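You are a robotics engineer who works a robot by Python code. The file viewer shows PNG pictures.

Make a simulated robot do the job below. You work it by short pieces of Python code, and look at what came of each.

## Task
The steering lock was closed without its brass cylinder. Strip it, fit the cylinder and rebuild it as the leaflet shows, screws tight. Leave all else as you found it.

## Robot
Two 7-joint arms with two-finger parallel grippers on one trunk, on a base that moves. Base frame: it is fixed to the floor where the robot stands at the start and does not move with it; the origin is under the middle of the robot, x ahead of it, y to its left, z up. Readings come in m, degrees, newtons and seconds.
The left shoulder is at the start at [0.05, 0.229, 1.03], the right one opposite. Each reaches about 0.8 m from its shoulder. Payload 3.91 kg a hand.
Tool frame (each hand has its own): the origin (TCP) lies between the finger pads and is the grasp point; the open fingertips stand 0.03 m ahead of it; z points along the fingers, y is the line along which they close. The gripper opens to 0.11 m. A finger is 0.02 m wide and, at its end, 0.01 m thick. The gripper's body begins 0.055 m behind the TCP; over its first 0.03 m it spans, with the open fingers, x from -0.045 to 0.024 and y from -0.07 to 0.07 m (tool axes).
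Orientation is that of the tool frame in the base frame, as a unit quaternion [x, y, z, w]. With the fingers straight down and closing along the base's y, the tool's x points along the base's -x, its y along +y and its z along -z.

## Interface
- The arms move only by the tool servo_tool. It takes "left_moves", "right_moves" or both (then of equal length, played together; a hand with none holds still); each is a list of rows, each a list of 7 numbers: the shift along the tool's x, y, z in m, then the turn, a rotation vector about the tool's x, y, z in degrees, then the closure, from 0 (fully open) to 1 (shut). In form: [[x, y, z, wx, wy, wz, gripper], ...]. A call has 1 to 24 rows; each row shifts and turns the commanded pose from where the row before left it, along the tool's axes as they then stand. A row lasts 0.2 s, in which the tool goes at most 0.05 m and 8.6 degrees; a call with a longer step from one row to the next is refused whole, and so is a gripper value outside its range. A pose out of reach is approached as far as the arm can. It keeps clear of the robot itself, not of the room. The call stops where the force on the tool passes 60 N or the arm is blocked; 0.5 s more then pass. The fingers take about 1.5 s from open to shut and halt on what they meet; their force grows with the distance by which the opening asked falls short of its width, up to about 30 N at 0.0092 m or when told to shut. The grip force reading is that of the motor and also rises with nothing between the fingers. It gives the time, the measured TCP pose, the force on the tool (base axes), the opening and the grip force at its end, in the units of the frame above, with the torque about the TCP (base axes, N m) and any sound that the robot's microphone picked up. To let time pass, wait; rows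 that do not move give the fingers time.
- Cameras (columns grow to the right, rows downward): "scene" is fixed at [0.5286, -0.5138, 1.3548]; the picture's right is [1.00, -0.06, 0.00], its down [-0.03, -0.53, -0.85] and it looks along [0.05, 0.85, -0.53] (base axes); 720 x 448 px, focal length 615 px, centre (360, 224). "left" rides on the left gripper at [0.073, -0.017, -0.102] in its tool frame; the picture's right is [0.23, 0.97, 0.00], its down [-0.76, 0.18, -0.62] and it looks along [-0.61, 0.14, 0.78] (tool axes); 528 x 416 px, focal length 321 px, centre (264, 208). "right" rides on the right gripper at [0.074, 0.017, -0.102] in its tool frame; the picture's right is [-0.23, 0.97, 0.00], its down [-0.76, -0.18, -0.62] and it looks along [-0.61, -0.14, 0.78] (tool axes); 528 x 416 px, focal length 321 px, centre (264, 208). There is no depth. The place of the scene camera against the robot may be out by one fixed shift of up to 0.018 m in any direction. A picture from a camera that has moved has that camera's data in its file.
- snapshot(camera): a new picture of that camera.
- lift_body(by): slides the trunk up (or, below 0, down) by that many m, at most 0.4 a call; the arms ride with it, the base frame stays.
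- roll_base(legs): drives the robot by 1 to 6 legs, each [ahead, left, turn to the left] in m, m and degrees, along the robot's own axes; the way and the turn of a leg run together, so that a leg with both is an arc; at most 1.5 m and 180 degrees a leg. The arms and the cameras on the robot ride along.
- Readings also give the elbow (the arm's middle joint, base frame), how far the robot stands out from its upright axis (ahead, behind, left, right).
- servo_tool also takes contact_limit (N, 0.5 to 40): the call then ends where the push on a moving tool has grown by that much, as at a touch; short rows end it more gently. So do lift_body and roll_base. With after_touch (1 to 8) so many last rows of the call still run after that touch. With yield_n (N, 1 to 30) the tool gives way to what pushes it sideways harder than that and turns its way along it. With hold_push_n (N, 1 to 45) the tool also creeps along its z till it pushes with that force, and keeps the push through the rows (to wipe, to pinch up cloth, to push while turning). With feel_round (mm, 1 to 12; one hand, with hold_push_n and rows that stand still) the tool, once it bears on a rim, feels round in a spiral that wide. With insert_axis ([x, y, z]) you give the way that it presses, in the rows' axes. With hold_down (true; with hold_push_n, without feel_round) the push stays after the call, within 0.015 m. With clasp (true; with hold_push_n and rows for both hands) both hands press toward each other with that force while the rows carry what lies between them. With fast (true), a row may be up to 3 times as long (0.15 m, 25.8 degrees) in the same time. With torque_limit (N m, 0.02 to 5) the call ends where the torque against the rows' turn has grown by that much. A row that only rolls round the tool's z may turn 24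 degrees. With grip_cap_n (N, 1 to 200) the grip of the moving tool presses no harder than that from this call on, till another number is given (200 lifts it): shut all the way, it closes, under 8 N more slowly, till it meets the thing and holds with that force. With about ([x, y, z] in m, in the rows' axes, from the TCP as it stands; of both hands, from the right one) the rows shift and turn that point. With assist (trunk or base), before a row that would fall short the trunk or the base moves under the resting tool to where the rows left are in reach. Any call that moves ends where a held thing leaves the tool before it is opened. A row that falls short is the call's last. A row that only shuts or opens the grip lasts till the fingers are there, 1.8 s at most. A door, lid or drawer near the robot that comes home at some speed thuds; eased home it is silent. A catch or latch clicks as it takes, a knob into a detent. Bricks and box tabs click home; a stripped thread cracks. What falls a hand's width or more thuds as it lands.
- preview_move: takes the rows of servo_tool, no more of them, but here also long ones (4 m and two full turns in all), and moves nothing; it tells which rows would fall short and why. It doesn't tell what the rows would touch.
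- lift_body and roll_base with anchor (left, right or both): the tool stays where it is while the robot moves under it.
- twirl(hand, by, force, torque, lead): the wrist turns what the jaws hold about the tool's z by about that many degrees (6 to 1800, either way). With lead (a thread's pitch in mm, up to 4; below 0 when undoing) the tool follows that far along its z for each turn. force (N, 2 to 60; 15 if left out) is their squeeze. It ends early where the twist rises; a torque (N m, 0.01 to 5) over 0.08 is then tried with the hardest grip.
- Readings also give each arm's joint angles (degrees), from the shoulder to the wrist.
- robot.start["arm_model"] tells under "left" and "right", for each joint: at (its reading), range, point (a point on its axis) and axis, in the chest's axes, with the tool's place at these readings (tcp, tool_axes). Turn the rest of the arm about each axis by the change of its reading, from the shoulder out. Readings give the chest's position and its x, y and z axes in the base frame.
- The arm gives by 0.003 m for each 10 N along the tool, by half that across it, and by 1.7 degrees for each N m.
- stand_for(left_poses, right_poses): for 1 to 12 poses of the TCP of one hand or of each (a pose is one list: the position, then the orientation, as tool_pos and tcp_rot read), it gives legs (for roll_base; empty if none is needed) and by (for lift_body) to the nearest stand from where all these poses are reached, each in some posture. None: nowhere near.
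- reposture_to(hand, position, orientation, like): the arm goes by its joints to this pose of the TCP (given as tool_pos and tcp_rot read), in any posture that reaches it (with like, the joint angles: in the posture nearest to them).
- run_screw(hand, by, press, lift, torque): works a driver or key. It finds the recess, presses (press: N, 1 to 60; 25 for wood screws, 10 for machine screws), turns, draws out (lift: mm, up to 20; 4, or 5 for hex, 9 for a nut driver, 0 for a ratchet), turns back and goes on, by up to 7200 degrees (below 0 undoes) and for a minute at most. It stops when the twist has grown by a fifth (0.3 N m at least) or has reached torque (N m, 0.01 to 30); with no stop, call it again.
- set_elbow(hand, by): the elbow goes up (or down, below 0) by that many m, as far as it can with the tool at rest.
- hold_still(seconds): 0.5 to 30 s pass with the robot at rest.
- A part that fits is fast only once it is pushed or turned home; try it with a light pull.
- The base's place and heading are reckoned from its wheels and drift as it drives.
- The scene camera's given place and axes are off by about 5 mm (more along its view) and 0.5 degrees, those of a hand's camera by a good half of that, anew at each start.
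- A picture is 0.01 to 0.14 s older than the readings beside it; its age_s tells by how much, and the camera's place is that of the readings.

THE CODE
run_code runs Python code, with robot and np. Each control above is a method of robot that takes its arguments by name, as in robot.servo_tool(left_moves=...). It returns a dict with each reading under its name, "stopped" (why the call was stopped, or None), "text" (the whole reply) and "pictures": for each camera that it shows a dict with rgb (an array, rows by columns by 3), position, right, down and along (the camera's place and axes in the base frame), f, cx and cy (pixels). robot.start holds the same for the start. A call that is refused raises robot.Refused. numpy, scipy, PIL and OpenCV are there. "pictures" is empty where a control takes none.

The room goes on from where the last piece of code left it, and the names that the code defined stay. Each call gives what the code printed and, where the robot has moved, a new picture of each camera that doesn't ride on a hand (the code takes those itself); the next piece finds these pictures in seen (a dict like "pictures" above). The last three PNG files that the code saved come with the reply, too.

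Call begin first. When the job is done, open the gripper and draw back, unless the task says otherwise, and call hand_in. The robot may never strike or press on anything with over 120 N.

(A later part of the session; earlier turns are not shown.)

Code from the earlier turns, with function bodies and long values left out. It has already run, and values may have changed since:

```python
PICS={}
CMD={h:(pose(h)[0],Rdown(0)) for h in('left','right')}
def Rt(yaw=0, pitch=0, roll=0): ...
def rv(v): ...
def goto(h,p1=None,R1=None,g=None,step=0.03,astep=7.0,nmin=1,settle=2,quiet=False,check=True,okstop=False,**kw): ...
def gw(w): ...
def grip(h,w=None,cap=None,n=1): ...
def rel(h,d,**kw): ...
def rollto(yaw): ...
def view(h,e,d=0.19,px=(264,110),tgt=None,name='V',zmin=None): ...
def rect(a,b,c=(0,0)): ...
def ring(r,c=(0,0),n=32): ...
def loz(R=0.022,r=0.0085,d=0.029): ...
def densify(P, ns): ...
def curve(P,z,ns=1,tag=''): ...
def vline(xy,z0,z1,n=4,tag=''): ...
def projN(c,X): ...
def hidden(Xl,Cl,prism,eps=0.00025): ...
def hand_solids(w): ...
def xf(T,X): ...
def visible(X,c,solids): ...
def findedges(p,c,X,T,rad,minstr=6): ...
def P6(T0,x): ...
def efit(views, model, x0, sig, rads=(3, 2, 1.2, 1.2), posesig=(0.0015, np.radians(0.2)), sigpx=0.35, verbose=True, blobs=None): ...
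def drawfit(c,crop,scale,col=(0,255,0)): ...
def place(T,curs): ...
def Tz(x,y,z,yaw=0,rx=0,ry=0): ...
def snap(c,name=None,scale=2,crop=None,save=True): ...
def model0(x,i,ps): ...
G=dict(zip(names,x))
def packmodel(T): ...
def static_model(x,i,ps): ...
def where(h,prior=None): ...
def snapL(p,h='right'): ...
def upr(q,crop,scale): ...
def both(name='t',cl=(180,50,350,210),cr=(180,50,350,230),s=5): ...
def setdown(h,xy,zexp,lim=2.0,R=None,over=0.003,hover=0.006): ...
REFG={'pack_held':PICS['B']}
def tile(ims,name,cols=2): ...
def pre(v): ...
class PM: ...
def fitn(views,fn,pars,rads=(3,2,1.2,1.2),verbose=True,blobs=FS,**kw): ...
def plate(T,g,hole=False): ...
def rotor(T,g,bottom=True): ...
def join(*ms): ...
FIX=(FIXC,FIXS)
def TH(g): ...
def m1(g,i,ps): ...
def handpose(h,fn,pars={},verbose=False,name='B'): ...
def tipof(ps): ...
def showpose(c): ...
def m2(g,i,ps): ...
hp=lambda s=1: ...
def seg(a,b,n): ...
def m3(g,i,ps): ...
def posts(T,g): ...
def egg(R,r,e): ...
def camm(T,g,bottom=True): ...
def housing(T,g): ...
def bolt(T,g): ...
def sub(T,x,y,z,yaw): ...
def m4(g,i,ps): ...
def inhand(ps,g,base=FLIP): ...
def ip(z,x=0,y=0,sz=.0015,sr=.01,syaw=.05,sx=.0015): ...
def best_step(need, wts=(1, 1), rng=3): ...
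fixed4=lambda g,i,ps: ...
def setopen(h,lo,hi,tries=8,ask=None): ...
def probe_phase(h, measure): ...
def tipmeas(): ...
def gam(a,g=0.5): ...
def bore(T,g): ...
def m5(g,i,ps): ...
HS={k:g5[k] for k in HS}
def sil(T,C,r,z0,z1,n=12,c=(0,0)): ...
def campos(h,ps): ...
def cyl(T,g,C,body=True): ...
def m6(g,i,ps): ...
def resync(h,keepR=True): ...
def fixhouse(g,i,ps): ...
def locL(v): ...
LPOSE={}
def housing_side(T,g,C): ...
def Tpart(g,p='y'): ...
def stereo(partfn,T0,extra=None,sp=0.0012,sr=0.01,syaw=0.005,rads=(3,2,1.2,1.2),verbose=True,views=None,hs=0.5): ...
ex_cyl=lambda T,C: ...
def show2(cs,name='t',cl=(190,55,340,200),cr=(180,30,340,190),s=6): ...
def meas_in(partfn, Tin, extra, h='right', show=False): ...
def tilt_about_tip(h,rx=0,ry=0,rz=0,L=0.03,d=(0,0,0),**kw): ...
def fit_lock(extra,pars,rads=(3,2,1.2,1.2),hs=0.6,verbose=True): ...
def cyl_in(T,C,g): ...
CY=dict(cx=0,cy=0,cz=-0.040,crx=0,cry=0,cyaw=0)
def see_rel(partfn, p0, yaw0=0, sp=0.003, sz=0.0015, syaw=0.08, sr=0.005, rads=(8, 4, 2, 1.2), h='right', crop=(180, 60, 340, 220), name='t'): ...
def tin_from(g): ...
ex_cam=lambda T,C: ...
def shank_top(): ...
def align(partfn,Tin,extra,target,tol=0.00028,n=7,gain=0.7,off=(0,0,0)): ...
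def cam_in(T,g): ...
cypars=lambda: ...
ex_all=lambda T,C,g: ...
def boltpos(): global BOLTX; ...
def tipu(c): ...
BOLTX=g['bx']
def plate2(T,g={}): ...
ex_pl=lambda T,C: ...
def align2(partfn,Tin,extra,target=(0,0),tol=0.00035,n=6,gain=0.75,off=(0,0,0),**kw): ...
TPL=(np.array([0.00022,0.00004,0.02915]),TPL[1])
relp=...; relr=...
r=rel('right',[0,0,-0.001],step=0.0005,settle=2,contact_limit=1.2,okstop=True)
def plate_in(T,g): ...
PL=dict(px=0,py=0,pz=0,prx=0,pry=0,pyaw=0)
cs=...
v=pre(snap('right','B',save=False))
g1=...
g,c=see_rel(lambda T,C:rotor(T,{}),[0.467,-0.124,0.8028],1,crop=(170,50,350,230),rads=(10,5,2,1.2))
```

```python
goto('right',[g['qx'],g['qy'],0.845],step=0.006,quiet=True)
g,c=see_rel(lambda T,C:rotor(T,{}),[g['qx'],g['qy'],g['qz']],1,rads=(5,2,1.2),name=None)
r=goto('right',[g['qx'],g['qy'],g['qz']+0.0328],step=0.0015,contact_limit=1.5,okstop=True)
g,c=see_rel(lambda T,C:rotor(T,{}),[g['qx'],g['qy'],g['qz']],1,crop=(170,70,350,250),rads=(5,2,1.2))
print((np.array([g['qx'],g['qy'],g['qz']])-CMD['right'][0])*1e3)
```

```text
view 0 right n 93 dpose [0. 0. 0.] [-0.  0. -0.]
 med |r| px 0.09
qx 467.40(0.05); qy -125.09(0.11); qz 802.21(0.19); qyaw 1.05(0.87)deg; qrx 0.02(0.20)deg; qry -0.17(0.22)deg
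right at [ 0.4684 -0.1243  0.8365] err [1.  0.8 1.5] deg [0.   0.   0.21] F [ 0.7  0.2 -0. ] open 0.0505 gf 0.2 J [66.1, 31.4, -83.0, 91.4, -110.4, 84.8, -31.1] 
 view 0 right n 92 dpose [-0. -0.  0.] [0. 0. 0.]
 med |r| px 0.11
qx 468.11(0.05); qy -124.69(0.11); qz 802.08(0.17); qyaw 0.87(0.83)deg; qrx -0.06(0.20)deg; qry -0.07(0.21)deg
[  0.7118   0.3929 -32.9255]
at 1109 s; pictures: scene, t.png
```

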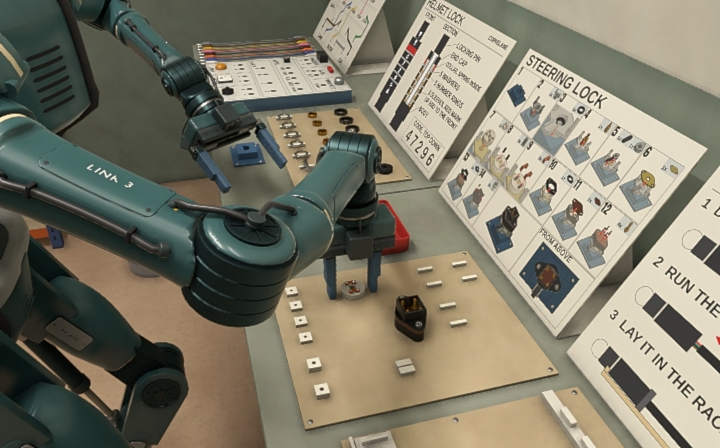

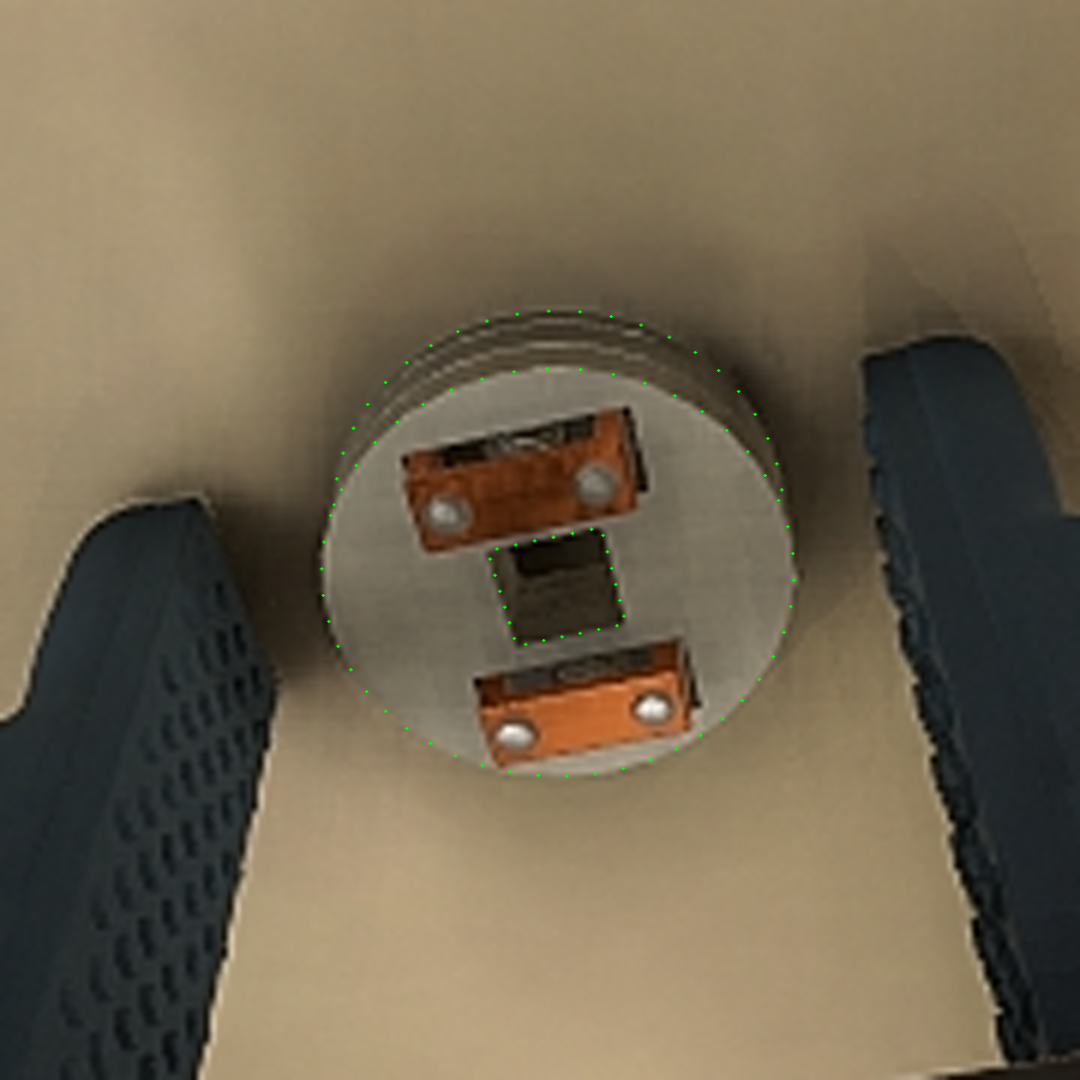

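```python
grip('right',None,cap=6,n=4)
rel('right',[0,0,0.015],step=0.003)
p,R=CMD['right']
g,c=see_rel(lambda T,C:rotor(T,{}),p+[0,0.0004,-0.0329],0.9,rads=(4,2,1.2),sr=0.02,name=None);TRO=tin_from(g)
assert abs(TRO[0][2]-0.033)<0.001
goto('right',[p[0],p[1],0.925],step=0.01,quiet=True)
goto('right',[0.4107,0.0468,0.925],step=0.012,quiet=True)
goto('right',[0.4107,0.0468,0.903],step=0.005)
ex_ro=lambda T,C:join(ex_all(T,C,{}),([],plate_in(T,{})[1]))
g,cs,Tin,relp,relr=stereo(lambda T,C:rotor(T,{}),TRO,ex_ro,sp=0.0008,sr=0.01,syaw=0.02)
show2(cs,cl=(170,50,360,200),cr=(170,30,360,220),s=5)
```

```text
right grip: open 0.0359 gf 6.0 F [ 0.  -0.1  0. ] M [0.01, 0.0, 0.0] pos [ 0.4685 -0.1242  0.8366] 
right at [ 0.4695 -0.1255  0.8509] err [ 2.1 -0.5  0.9] deg [0.   0.   0.21] F [-0.2 -0.1  0.2] open 0.0359 gf 6.2 J [67.4, 31.8, -82.3, 92.6, -109.2, 86.5, -30.7] 
 view 0 right n 83 dpose [-0. -0. -0.] [-0.  0. -0.]
 med |r| px 0.15
qx 467.54(0.06); qy -124.64(0.14); qz 817.23(0.21); qyaw 1.35(0.88)deg; qrx 0.10(0.28)deg; qry -0.89(0.35)deg
in hand [ 0.44  0.14 32.78]
right at [0.4121 0.0473 0.9038] err [1.4 0.5 0.8] deg [0.   0.   0.21] F [-0.1  0.5 -0.3] open 0.0359 gf 6.6 J [72.0, 6.8, -82.5, 89.3, -108.0, 94.8, -10.1] 
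 view 0 right n 254 dpose [ 0.01 -0.01 -0.05] [-0.03 -0.07  0.04]
 view 1 left n 276 dpose [ 0.16 -0.01  0.4 ] [ 0.21  0.16 -0.02]
 med |r| px 0.23
hx 412.65(0.08); hy 45.93(0.08); hz 848.94(0.09); hyaw 0.81(0.08)deg; hrx -0.26(0.07)deg; hry -0.01(0.08)deg; qx 413.18(0.12); qy 46.58(0.11); qz 871.46(0.12); qyaw 1.58(0.69)deg; qrx -0.07(0.20)deg; qry -0.98(0.22)deg
part vs housing mm [ 0.54  0.54 22.53] deg [ 0.17 -0.97  0.77] | in hand [ 0.56  0.19 32.61] [ 0.02 -0.05 -0.05]
tip true [412.99  46.04 874.07] tcp true-cmd [ 2.27 -0.67  1.07] yaw -89.21 tilt rx -0.19 ry -0.04
at 1121 s; pictures: scene, t.png
```

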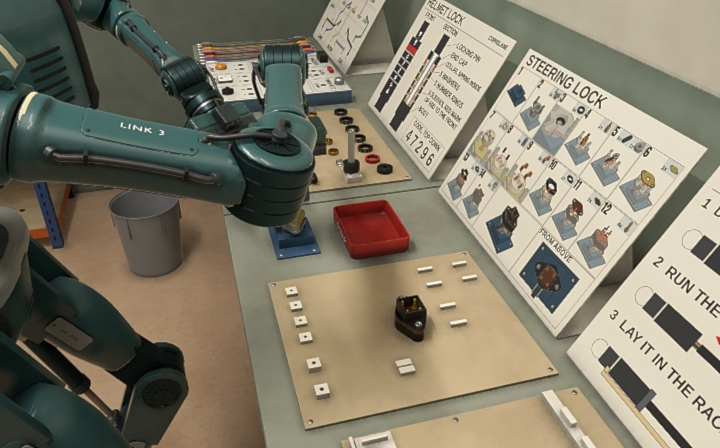

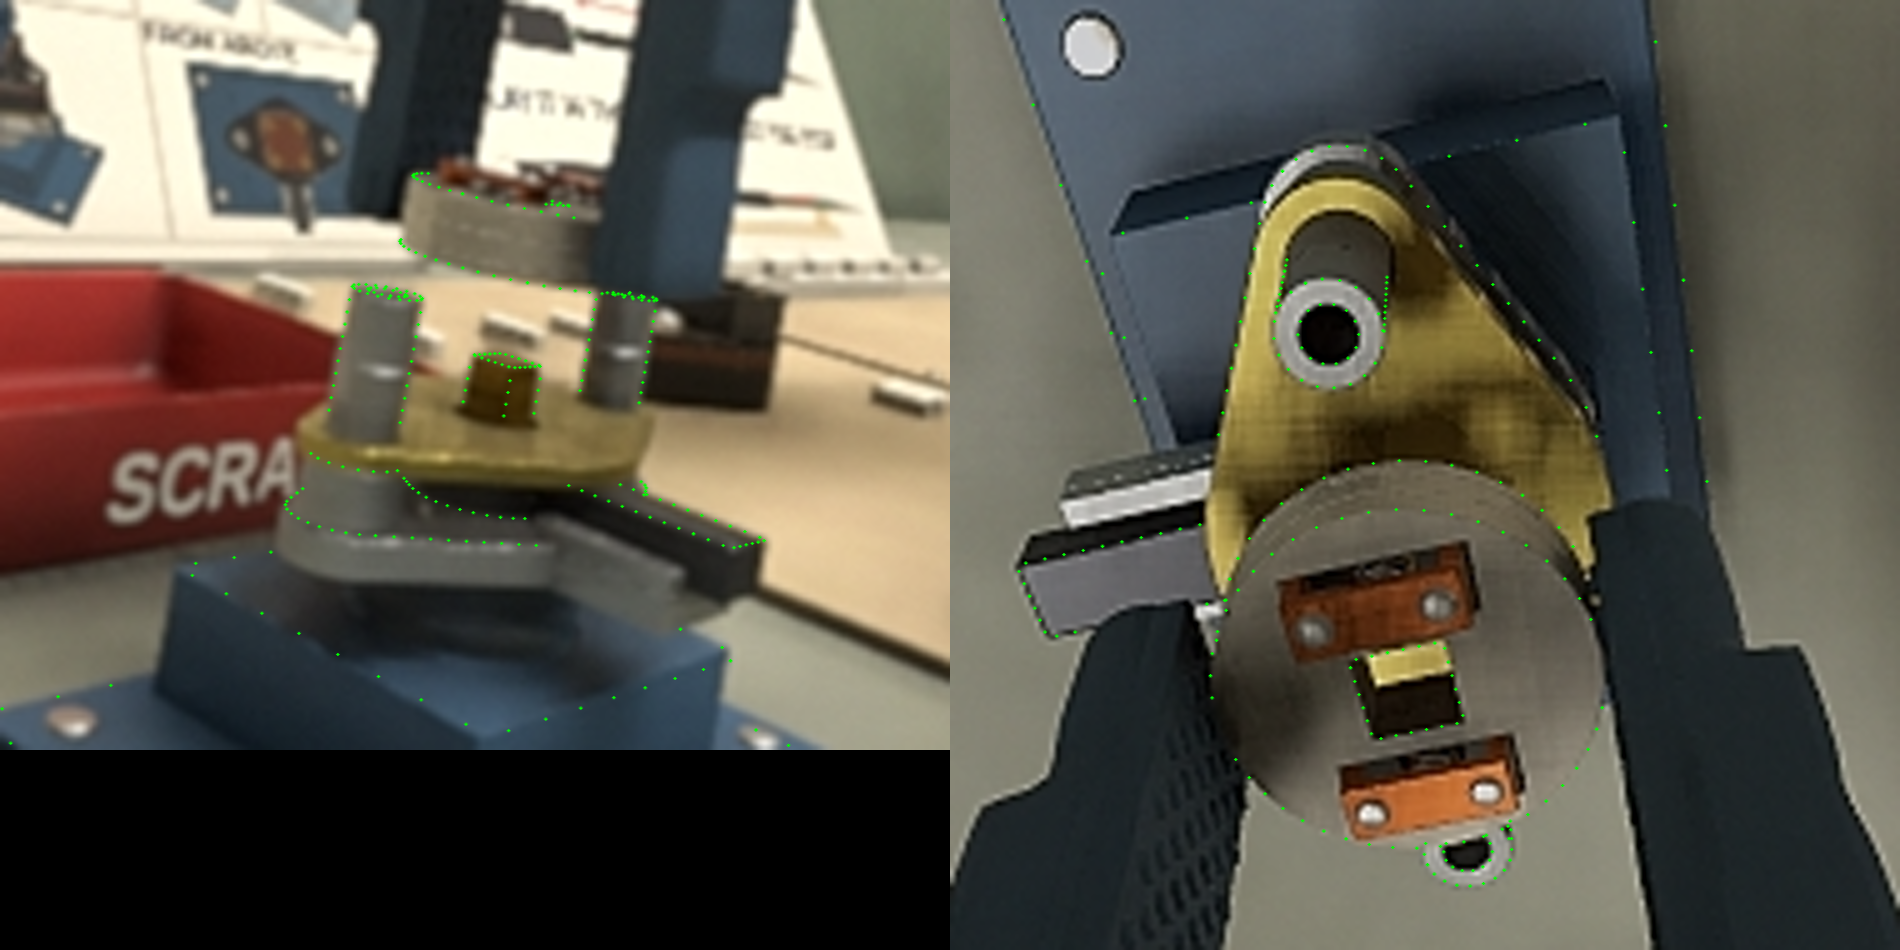

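```python
TRO=(np.array([0.00048,0.00012,0.0327]),CMD['right'][1].T@rv([0,0,np.radians(1.1)]))
rel('right',[-0.0001,-0.001,-0.012],step=0.003,settle=3,contact_limit=1.5)
ok,g,cs,relp,relr=align2(lambda T,C:rotor(T,{}),TRO,ex_ro,target=shank_top(),sp=0.0004,sr=0.004,syaw=0.01,hs=0.3,tol=0.0004,n=5)
show2(cs,cl=(170,50,360,200),cr=(170,30,360,220),s=5)
```

```text
right at [0.4128 0.0462 0.8916] err [2.2 0.4 0.6] deg [0.   0.   0.21] F [-0.1 -0.1  0.1] open 0.0359 gf 6.4 J [71.0, 7.0, -83.4, 88.9, -108.9, 93.6, -10.5] 
part vs housing mm [ 0.73 -0.83 10.78] deg [ 0.2  -0.16  0.58] | in hand [ 0.45  0.05 32.82] [ 0.17 -0.18 -0.03]
tip true [413.32  44.67 862.55] tcp true-cmd [ 2.73 -1.06  1.55] yaw -89.26 tilt rx -0.13 ry 0.02
aligned, err [ 0.36 -0.2  -0.  ]
at 1123 s; pictures: scene, t.png
```

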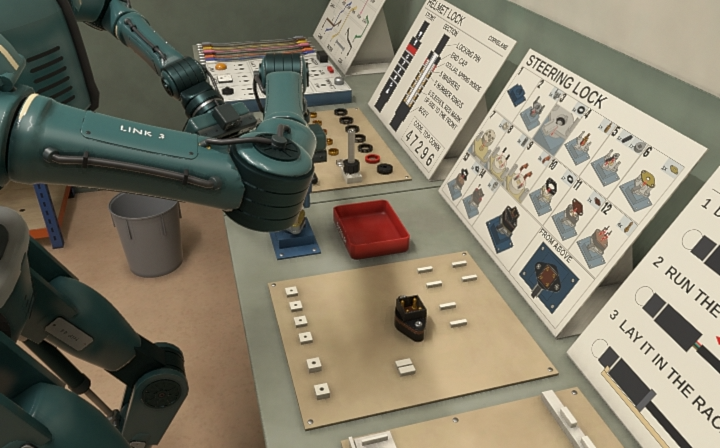

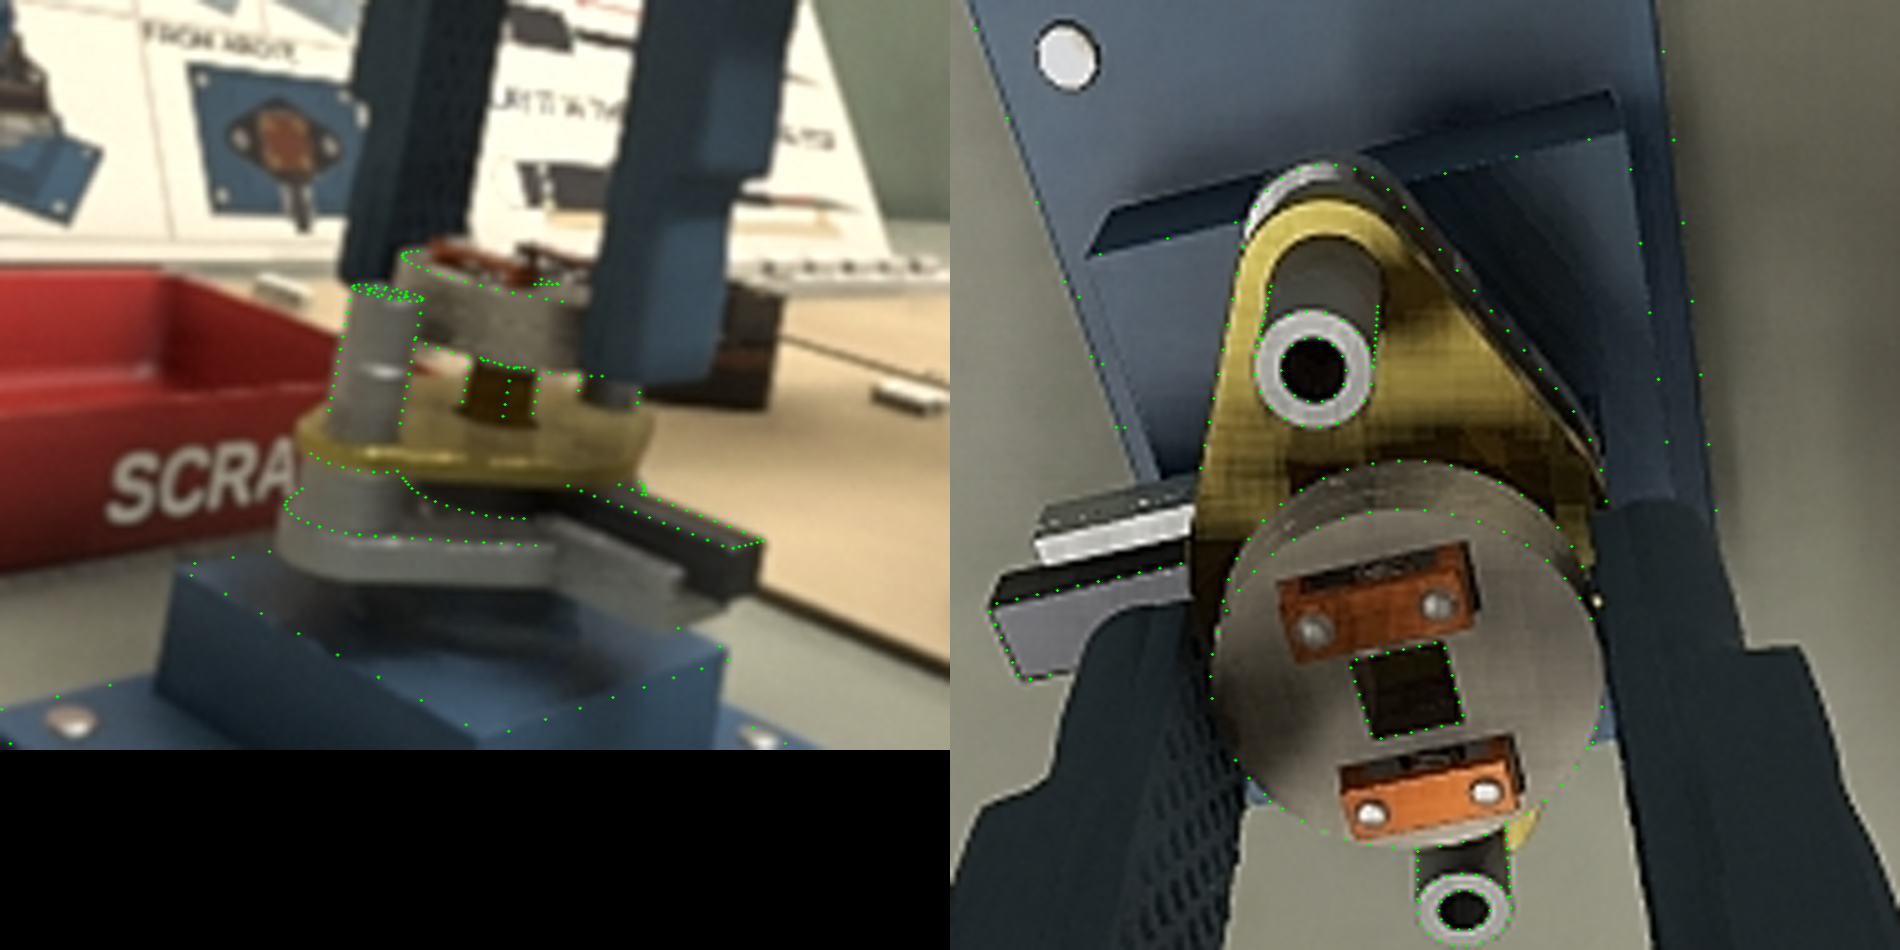

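```python
r=rel('right',[-0.0001,0,-0.005],step=0.0005,settle=2,contact_limit=1.2,okstop=True)
g,cs,Tin,relp,relr=stereo(lambda T,C:rotor(T,{}),TRO,ex_ro,sp=0.0005,sr=0.01,syaw=0.01,hs=0.3,verbose=False)
show2(cs,cl=(170,50,360,200),cr=(170,30,360,220),s=5)
```

```text
right at [0.4138 0.0462 0.8891] err [3.3 0.4 3.1] deg [0.   0.   0.21] F [-0.5  0.   0.6] open 0.0359 gf 6.0 J [70.8, 6.9, -83.7, 88.7, -109.1, 93.2, -10.6] ['stopped in row 11 (right hand): the force on the tool change']
part vs housing mm [ 0.85 -0.97  6.97] deg [-0.14 -0.48  0.71] | in hand [ 0.34  0.08 32.95] [-0.05 -0.46  0.01]
tip true [413.32  44.82 858.89] tcp true-cmd [ 2.72 -0.86 -0.27] yaw -89.17 tilt rx -0.23 ry -0.07
at 1125 s; pictures: scene, t.png
```

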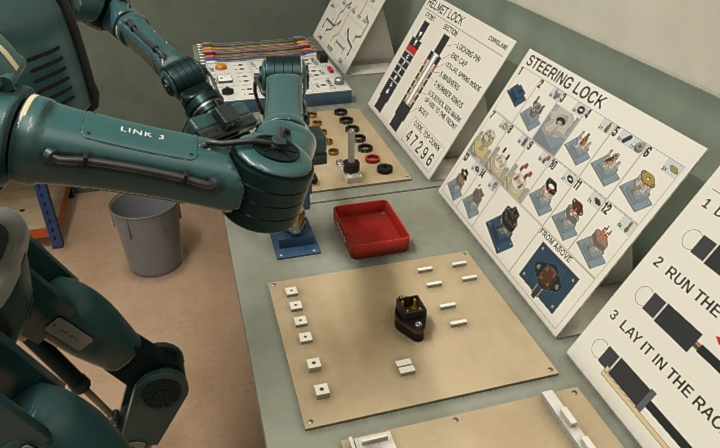

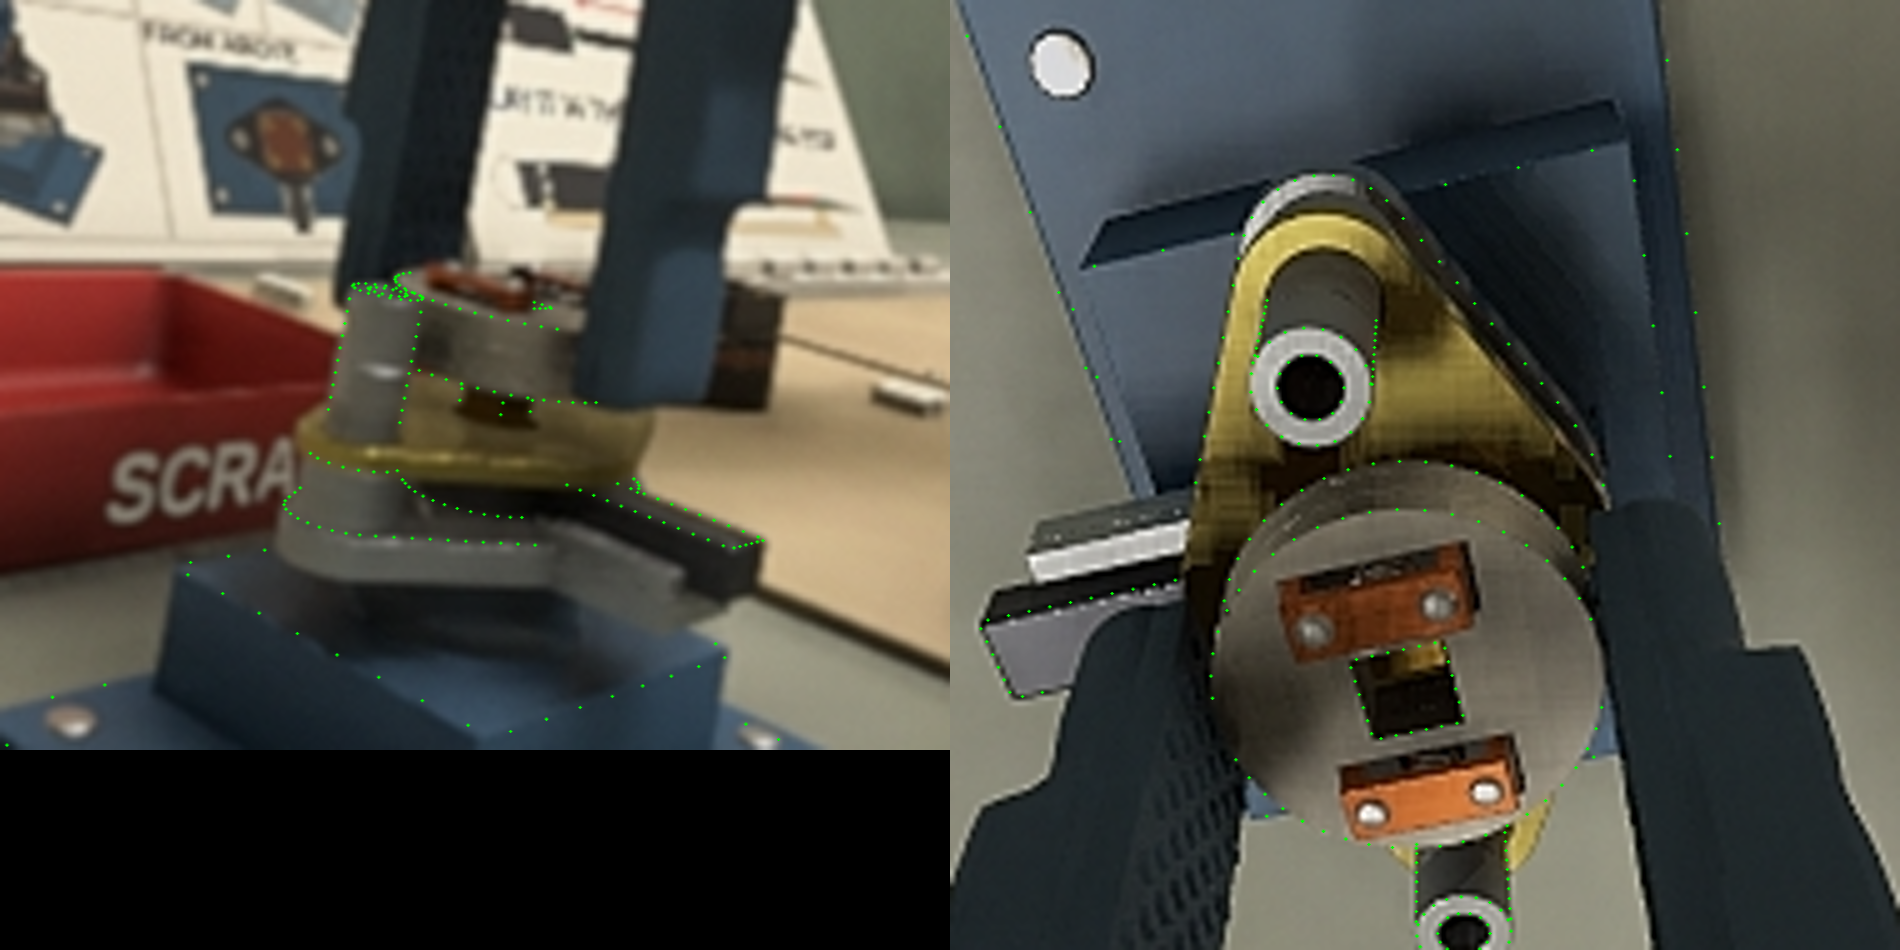

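```python
rel('right',[-0.0007,0.0003,0],settle=3)
g,cs,Tin,relp,relr=stereo(lambda T,C:rotor(T,{}),TRO,ex_ro,sp=0.0005,sr=0.01,syaw=0.01,hs=0.3,verbose=False)
r=rel('right',[0,0,-0.004],step=0.0005,settle=2,contact_limit=1.5,okstop=True)
g,cs,Tin,relp,relr=stereo(lambda T,C:rotor(T,{}),TRO,ex_ro,sp=0.0005,sr=0.01,syaw=0.01,hs=0.3,verbose=False)
show2(cs,cl=(170,50,360,200),cr=(170,30,360,220),s=5)
```

```text
right at [0.4115 0.0459 0.8892] err [ 1.6 -0.2  0. ] deg [0.   0.   0.21] F [-0.   0.1 -0.4] open 0.0359 gf 6.5 J [70.7, 6.9, -83.7, 88.9, -109.2, 93.3, -10.4] 
part vs housing mm [-0.12 -0.67  6.86] deg [-0.01 -0.5   0.7 ] | in hand [ 0.33  0.06 33.01] [ 0.03 -0.44  0.03]
tip true [412.39  45.05 858.82] tcp true-cmd [ 2.49 -0.95 -0.35] yaw -89.13 tilt rx -0.20 ry -0.09
right at [0.4113 0.0463 0.886 ] err [1.4 0.2 0.8] deg [0.   0.   0.21] F [-0.2  0.3 -0.4] open 0.0359 gf 6.5 J [70.5, 6.9, -83.9, 88.7, -109.4, 92.9, -10.6] 
part vs housing mm [-0.06 -0.71  3.59] deg [-0.01 -0.39  0.81] | in hand [ 0.28  0.04 33.09] [ 0.01 -0.33  0.14]
tip true [412.43  44.95 855.58] tcp true-cmd [ 2.51 -1.07  0.41] yaw -89.17 tilt rx -0.15 ry -0.10
at 1129 s; pictures: scene, t.png
```

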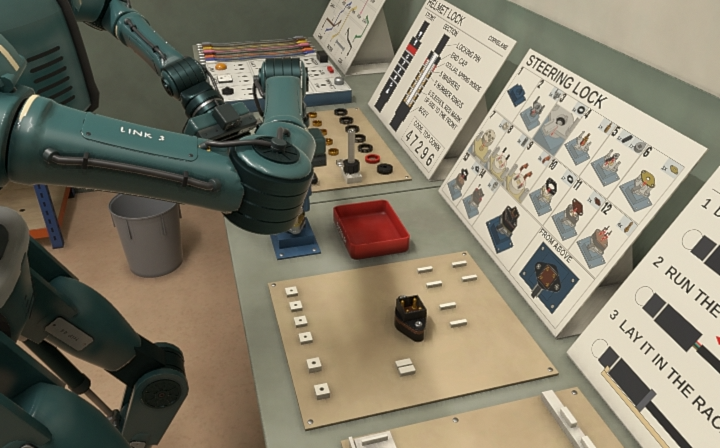

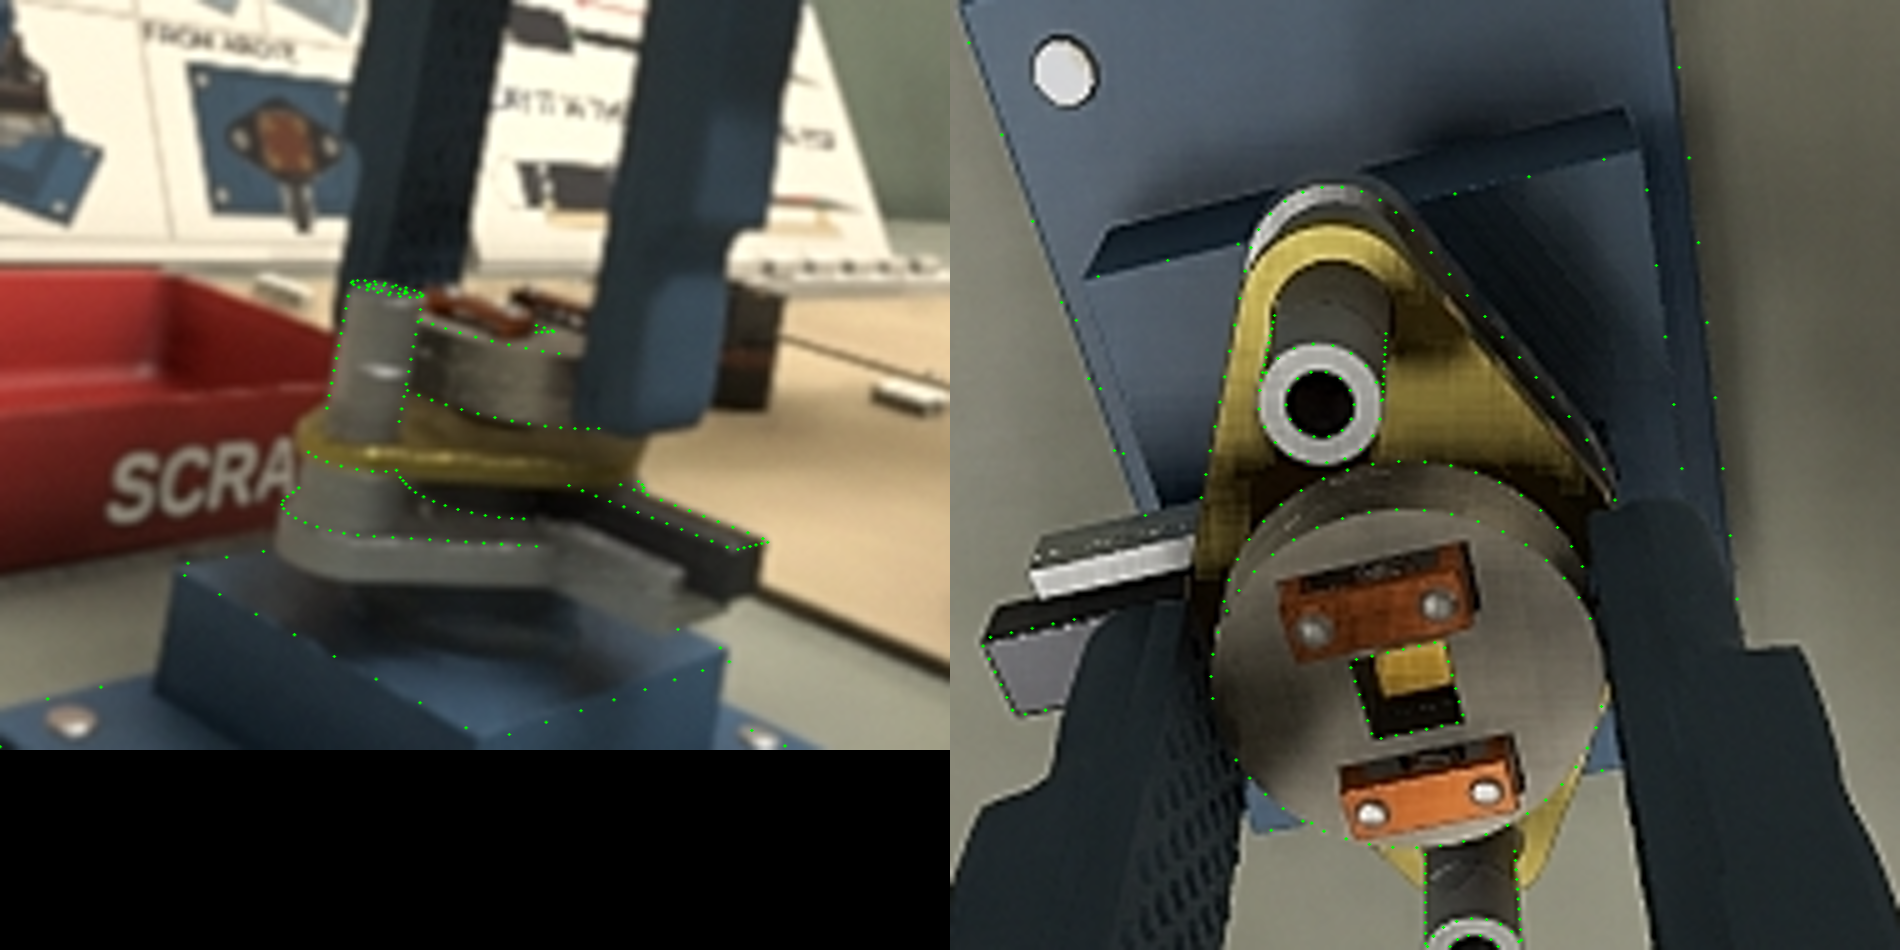

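```python
for i in range(3):
    rel('right',[0.0001,0.0004,0],settle=3,quiet=True)
    g,cs,Tin,relp,relr=stereo(lambda T,C:rotor(T,{}),TRO,ex_ro,sp=0.0005,sr=0.01,syaw=0.01,hs=0.3,verbose=False)
    if relp[1]>-0.0003: break
r=rel('right',[0,0,-0.006],step=0.0005,settle=2,contact_limit=1.5,okstop=True)
g,cs,Tin,relp,relr=stereo(lambda T,C:rotor(T,{}),TRO,ex_ro,sp=0.0005,sr=0.01,syaw=0.01,hs=0.3,verbose=False)
show2(cs,cl=(170,50,360,200),cr=(170,30,360,220),s=5)
```

```text
part vs housing mm [-0.06 -0.77  3.53] deg [ 0.07 -0.32  0.93] | in hand [ 0.33  0.04 33.07] [ 0.2  -0.36  0.19]
tip true [412.58  44.96 855.49] tcp true-cmd [ 2.6  -1.44  0.32] yaw -89.23 tilt rx -0.19 ry -0.03
part vs housing mm [0.21 0.28 3.54] deg [ 0.01 -0.3   0.94] | in hand [ 0.34  0.05 32.98] [ 0.09 -0.34  0.23]
tip true [412.78  45.97 855.42] tcp true-cmd [ 2.71 -0.84  0.26] yaw -89.24 tilt rx -0.19 ry -0.00
right at [0.4127 0.0476 0.8818] err [2.6 0.7 2.6] deg [0.   0.   0.21] F [-0.1  0.4  0.5] open 0.0359 gf 6.1 J [70.2, 6.7, -84.3, 88.2, -109.7, 92.5, -10.7] ['stopped in row 11 (right hand): the force on the tool change']
part vs housing mm [ 0.2  -0.18 -0.91] deg [-0.58 -0.1   0.74] | in hand [ 0.1   0.01 33.28] [-0.42 -0.15 -0.02]
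tip true [412.86  45.89 851.39] tcp true-cmd [ 2.81 -0.86 -0.41] yaw -89.20 tilt rx -0.30 ry 0.02
at 1133 s; pictures: scene, t.png
```

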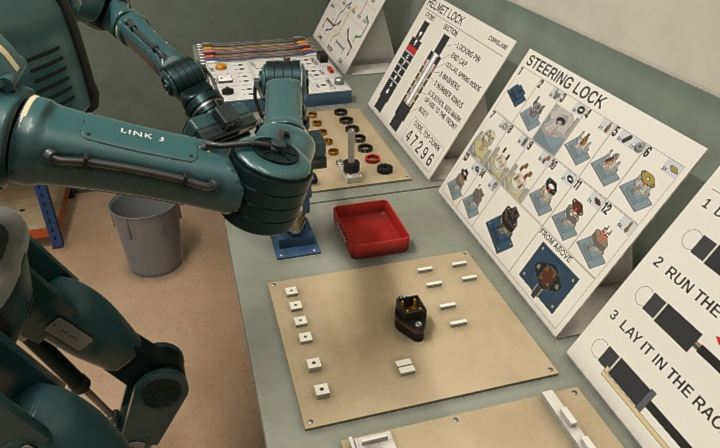

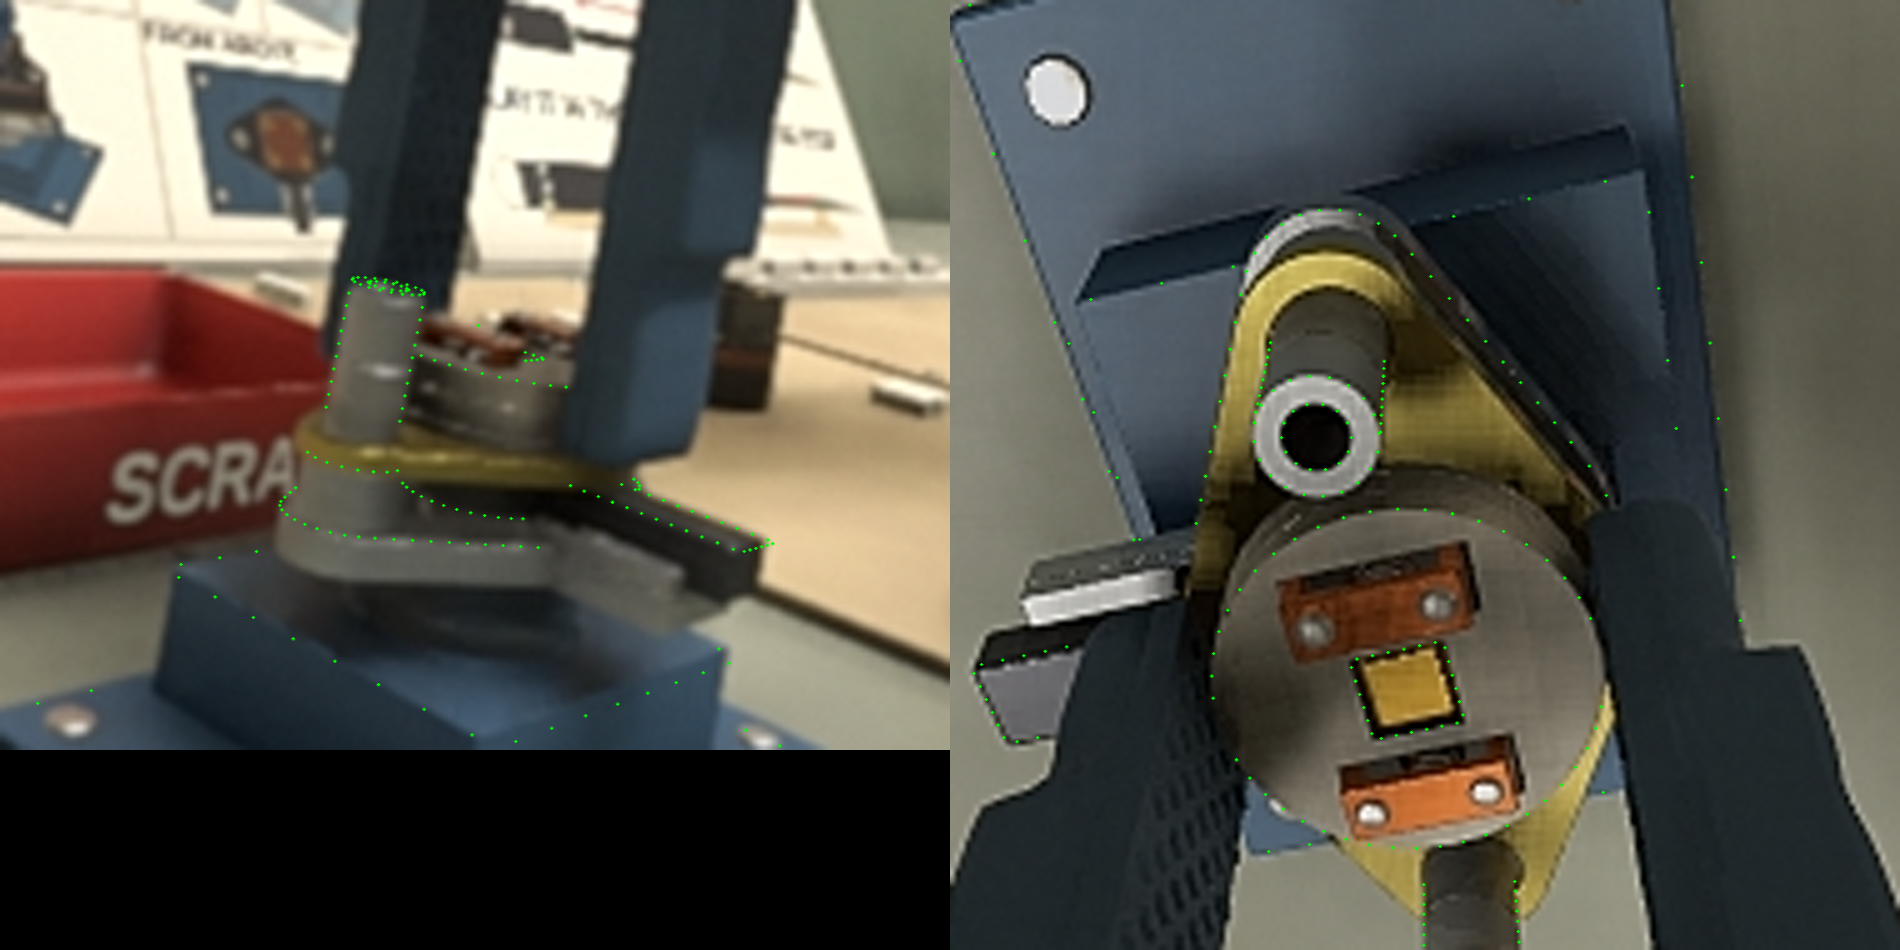

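```python
grip('right',0.048,n=2)
rel('right',[0,0,0.03],step=0.005,quiet=True)
LPOSE.clear()
def rotor_in(T,g):
    g={**RO,**g};return rotor((T[0]+T[1]@np.array([g['ox'],g['oy'],g['oz']]),T[1]@rv([g['orx'],g['ory'],0])@rv([0,0,g['oyaw']])),{})
RO=dict(ox=0,oy=0,oz=0,orx=0,ory=0,oyaw=0)
ropars=lambda:dict(ox=(0,.001),oy=(0,.001),oz=(0,.001),orx=(0,.008),ory=(0,.008),oyaw=(0,.03))
g,cs=fit_lock(lambda T,C,g:join(ex_all(T,C,g),plate_in(T,g),rotor_in(T,g)),dict(**ropars(),px=(0,.001),py=(0,.001),pz=(0,.001),pyaw=(0,.01),bx=(BOLTX,.001)))
show2(cs,cl=(170,50,360,200),cr=(170,30,360,220),s=5)
REFG['rotor_back']=cs[0]
print(type(REFG['rotor_hover']),list(REFG['rotor_hover'].keys()) if isinstance(REFG['rotor_hover'],dict) else '')
print([k for k in PICS])
```

```text
right grip: open 0.0476 gf 0.0 F [-0.2 -0.1  0. ] M [0.0, 0.01, -0.01] pos [0.4127 0.0476 0.8818] 
 view 0 right n 404 dpose [ 0.26 -0.06 -0.13] [ 0.03  0.09 -0.04]
 view 1 left n 303 dpose [-0.23 -0.08 -0.03] [ 0.07 -0.05  0.01]
 med |r| px 0.2
hx 412.62(0.09); hy 45.69(0.09); hz 848.81(0.09); hyaw 0.73(0.06)deg; hrx -0.26(0.07)deg; hry -0.01(0.09)deg; ox 0.30(0.05); oy 0.29(0.06); oz -0.10(0.08); orx -0.33(0.20)deg; ory -0.25(0.26)deg; oyaw 0.49(0.82)deg; px 0.22(0.04); py -0.24(0.05); pz -0.33(0.06); pyaw -0.00(0.08)deg; bx -43.83(0.10)
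tip true [412.61  46.   881.04] tcp true-cmd [ 2.55 -0.89 -0.76] yaw -89.24 tilt rx -0.02 ry 0.02
<class 'dict'> ['position', 'right', 'down', 'along', 'f', 'cx', 'cy', 'age_s', 'rgb', 'cmd', 'meas', 'cam', 'pose', 'w']
['S0', 'L0', 'R0', 'L1', 'R1', 'R2', 'LF0', 'LFa', 'LFb', 'LFc', 'LFd', 'LFe', 'LFf', 'LFg', 'LFh', 'LFi', 'C0', 'K0', 'cal0', 'cal1', 'cal2', 'cal3', 'cal4', 'cal5', 'cal6', 'cal7', 'cal8', 'cal9', 'cal10', 'cal11', 'cal12', 'cal13', 'cal14', 'cal15', 'cal16', 'D0', 'D1', 'D2', 'D3', 'call0', 'call1', 'call2', 'call3', 'call4', 'call5', 'call6', 'call7', 'call8', 'call9', 'call10', 'call11', 'call12', 'fi_left_0', 'fi_left_6', 'fi_left_10', 'fi_right_0', 'fi_right_6', 'fi_right_10', 'ta', 'D4', 'D5', 'D6', 'D7', 'HA', 'HS', 'HR', 'HB', 'HC', 'HD', 'HR2', 'HE', 'HR3', 'HF', 'HR4', 'TP0', 'TL0', 'TP-180', 'TP-135', 'TP-90', 'TP-45', 'A', 'B', 'B0', 'HR5', 'HR6', 'C', 'V', 'S']
at 1136 s; pictures: scene, t.png
```

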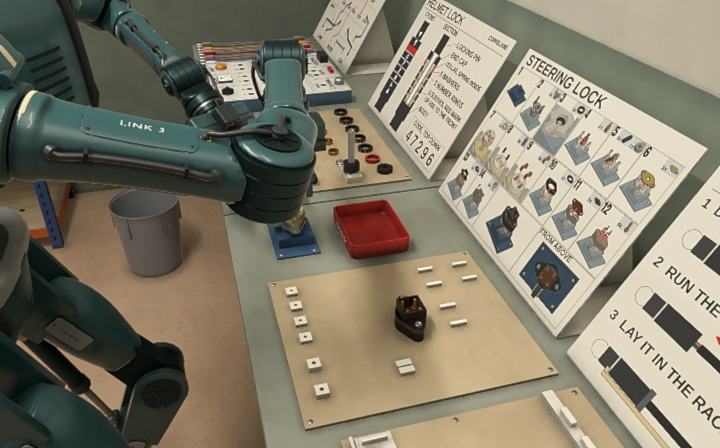

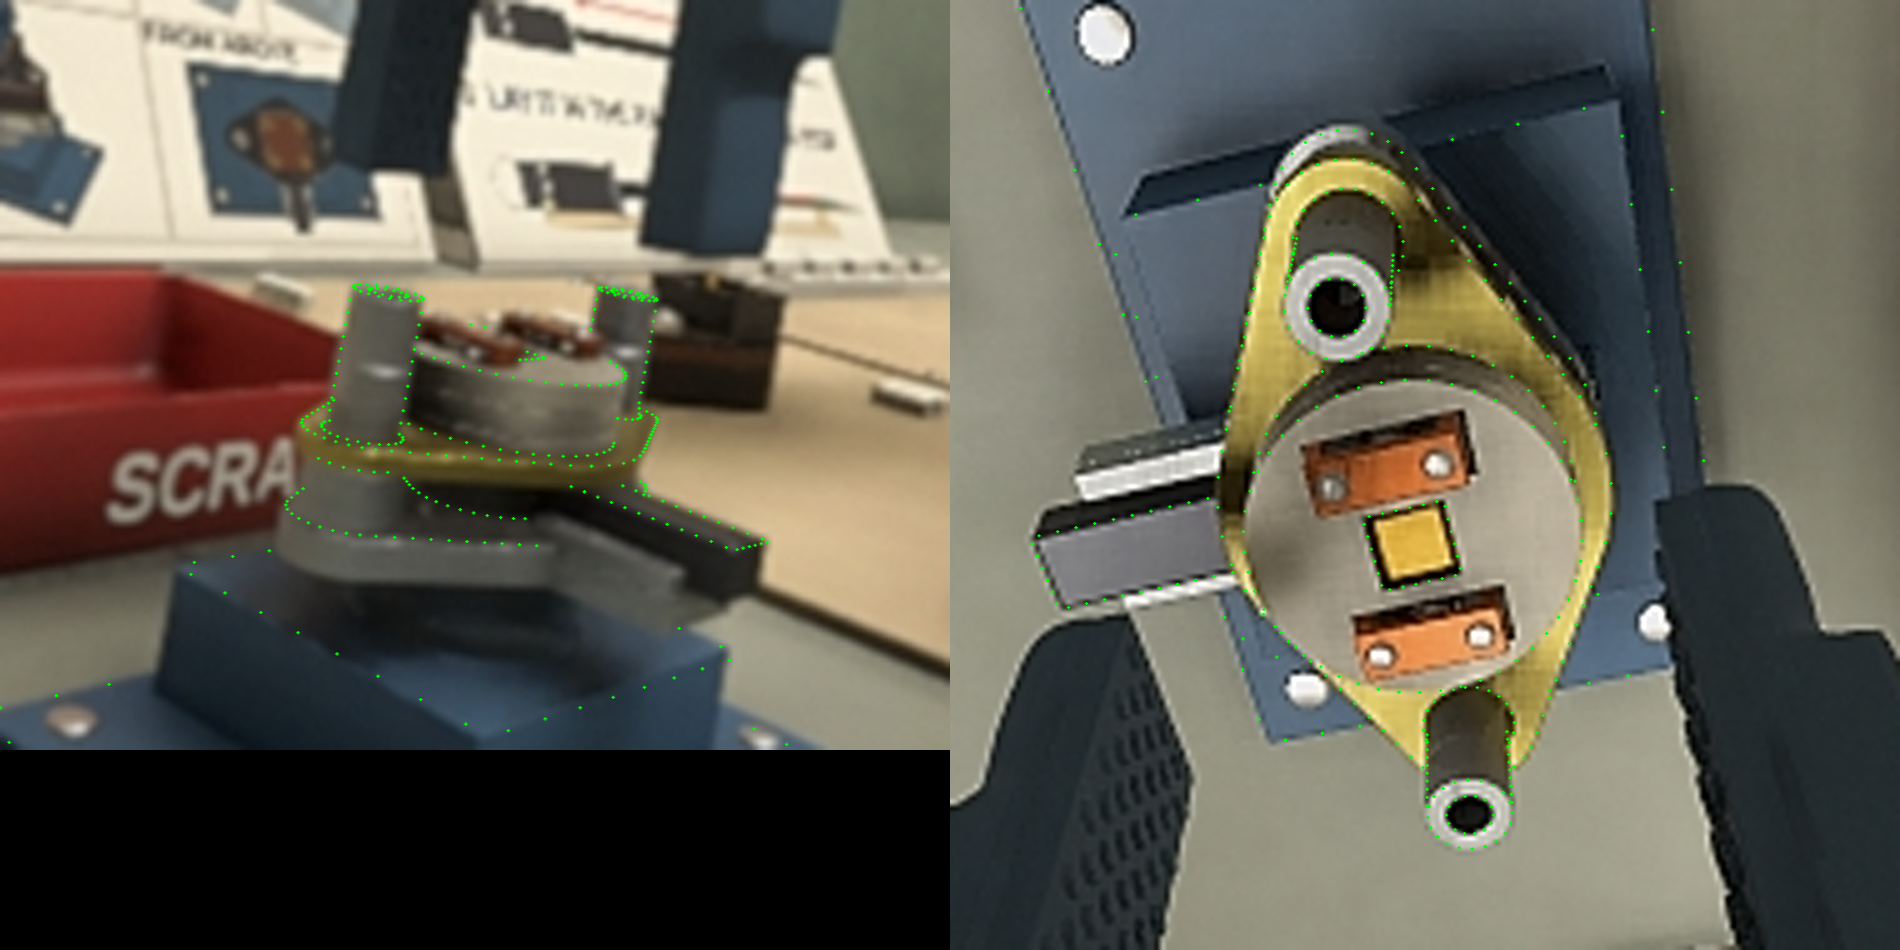

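```python
for k in HS: HS[k]=g[k]
for k in RO: RO[k]=g[k] if k in('ox','oy','oyaw') else 0
goto('right',[0.4101,0.047,0.93],step=0.02,quiet=True)
goto('right',[0.527,-0.209,0.93],Rt(-89.5),g=gw(0.058),quiet=True)
goto('right',[0.527,-0.209,0.88],step=0.012)
g,c=see_rel(lambda T,C:packmodel(T),[0.527,-0.209,0.8025],1,crop=(170,10,360,240),rads=(10,5,2,1.2))
print(G['ts'],G['tb'],G['tc'])
```

```text
right at [ 0.5285 -0.208   0.8792] err [ 1.5  1.  -0.8] deg [0.   0.   0.21] F [-0.   0.1  0.1] open 0.0579 gf 0.0 J [71.4, 36.7, -79.0, 80.8, -104.5, 87.3, -47.8] 
 view 0 right n 140 dpose [ 0.  0. -0.] [ 0. -0.  0.]
 med |r| px 0.42
qx 525.68(0.07); qy -211.76(0.09); qz 803.16(0.18); qyaw 0.08(0.11)deg; qrx -1.40(0.17)deg; qry 0.11(0.15)deg
0.014590067402088265 0.004348382421222792 0.0027065650237608177
at 1142 s; pictures: scene, t.png
```

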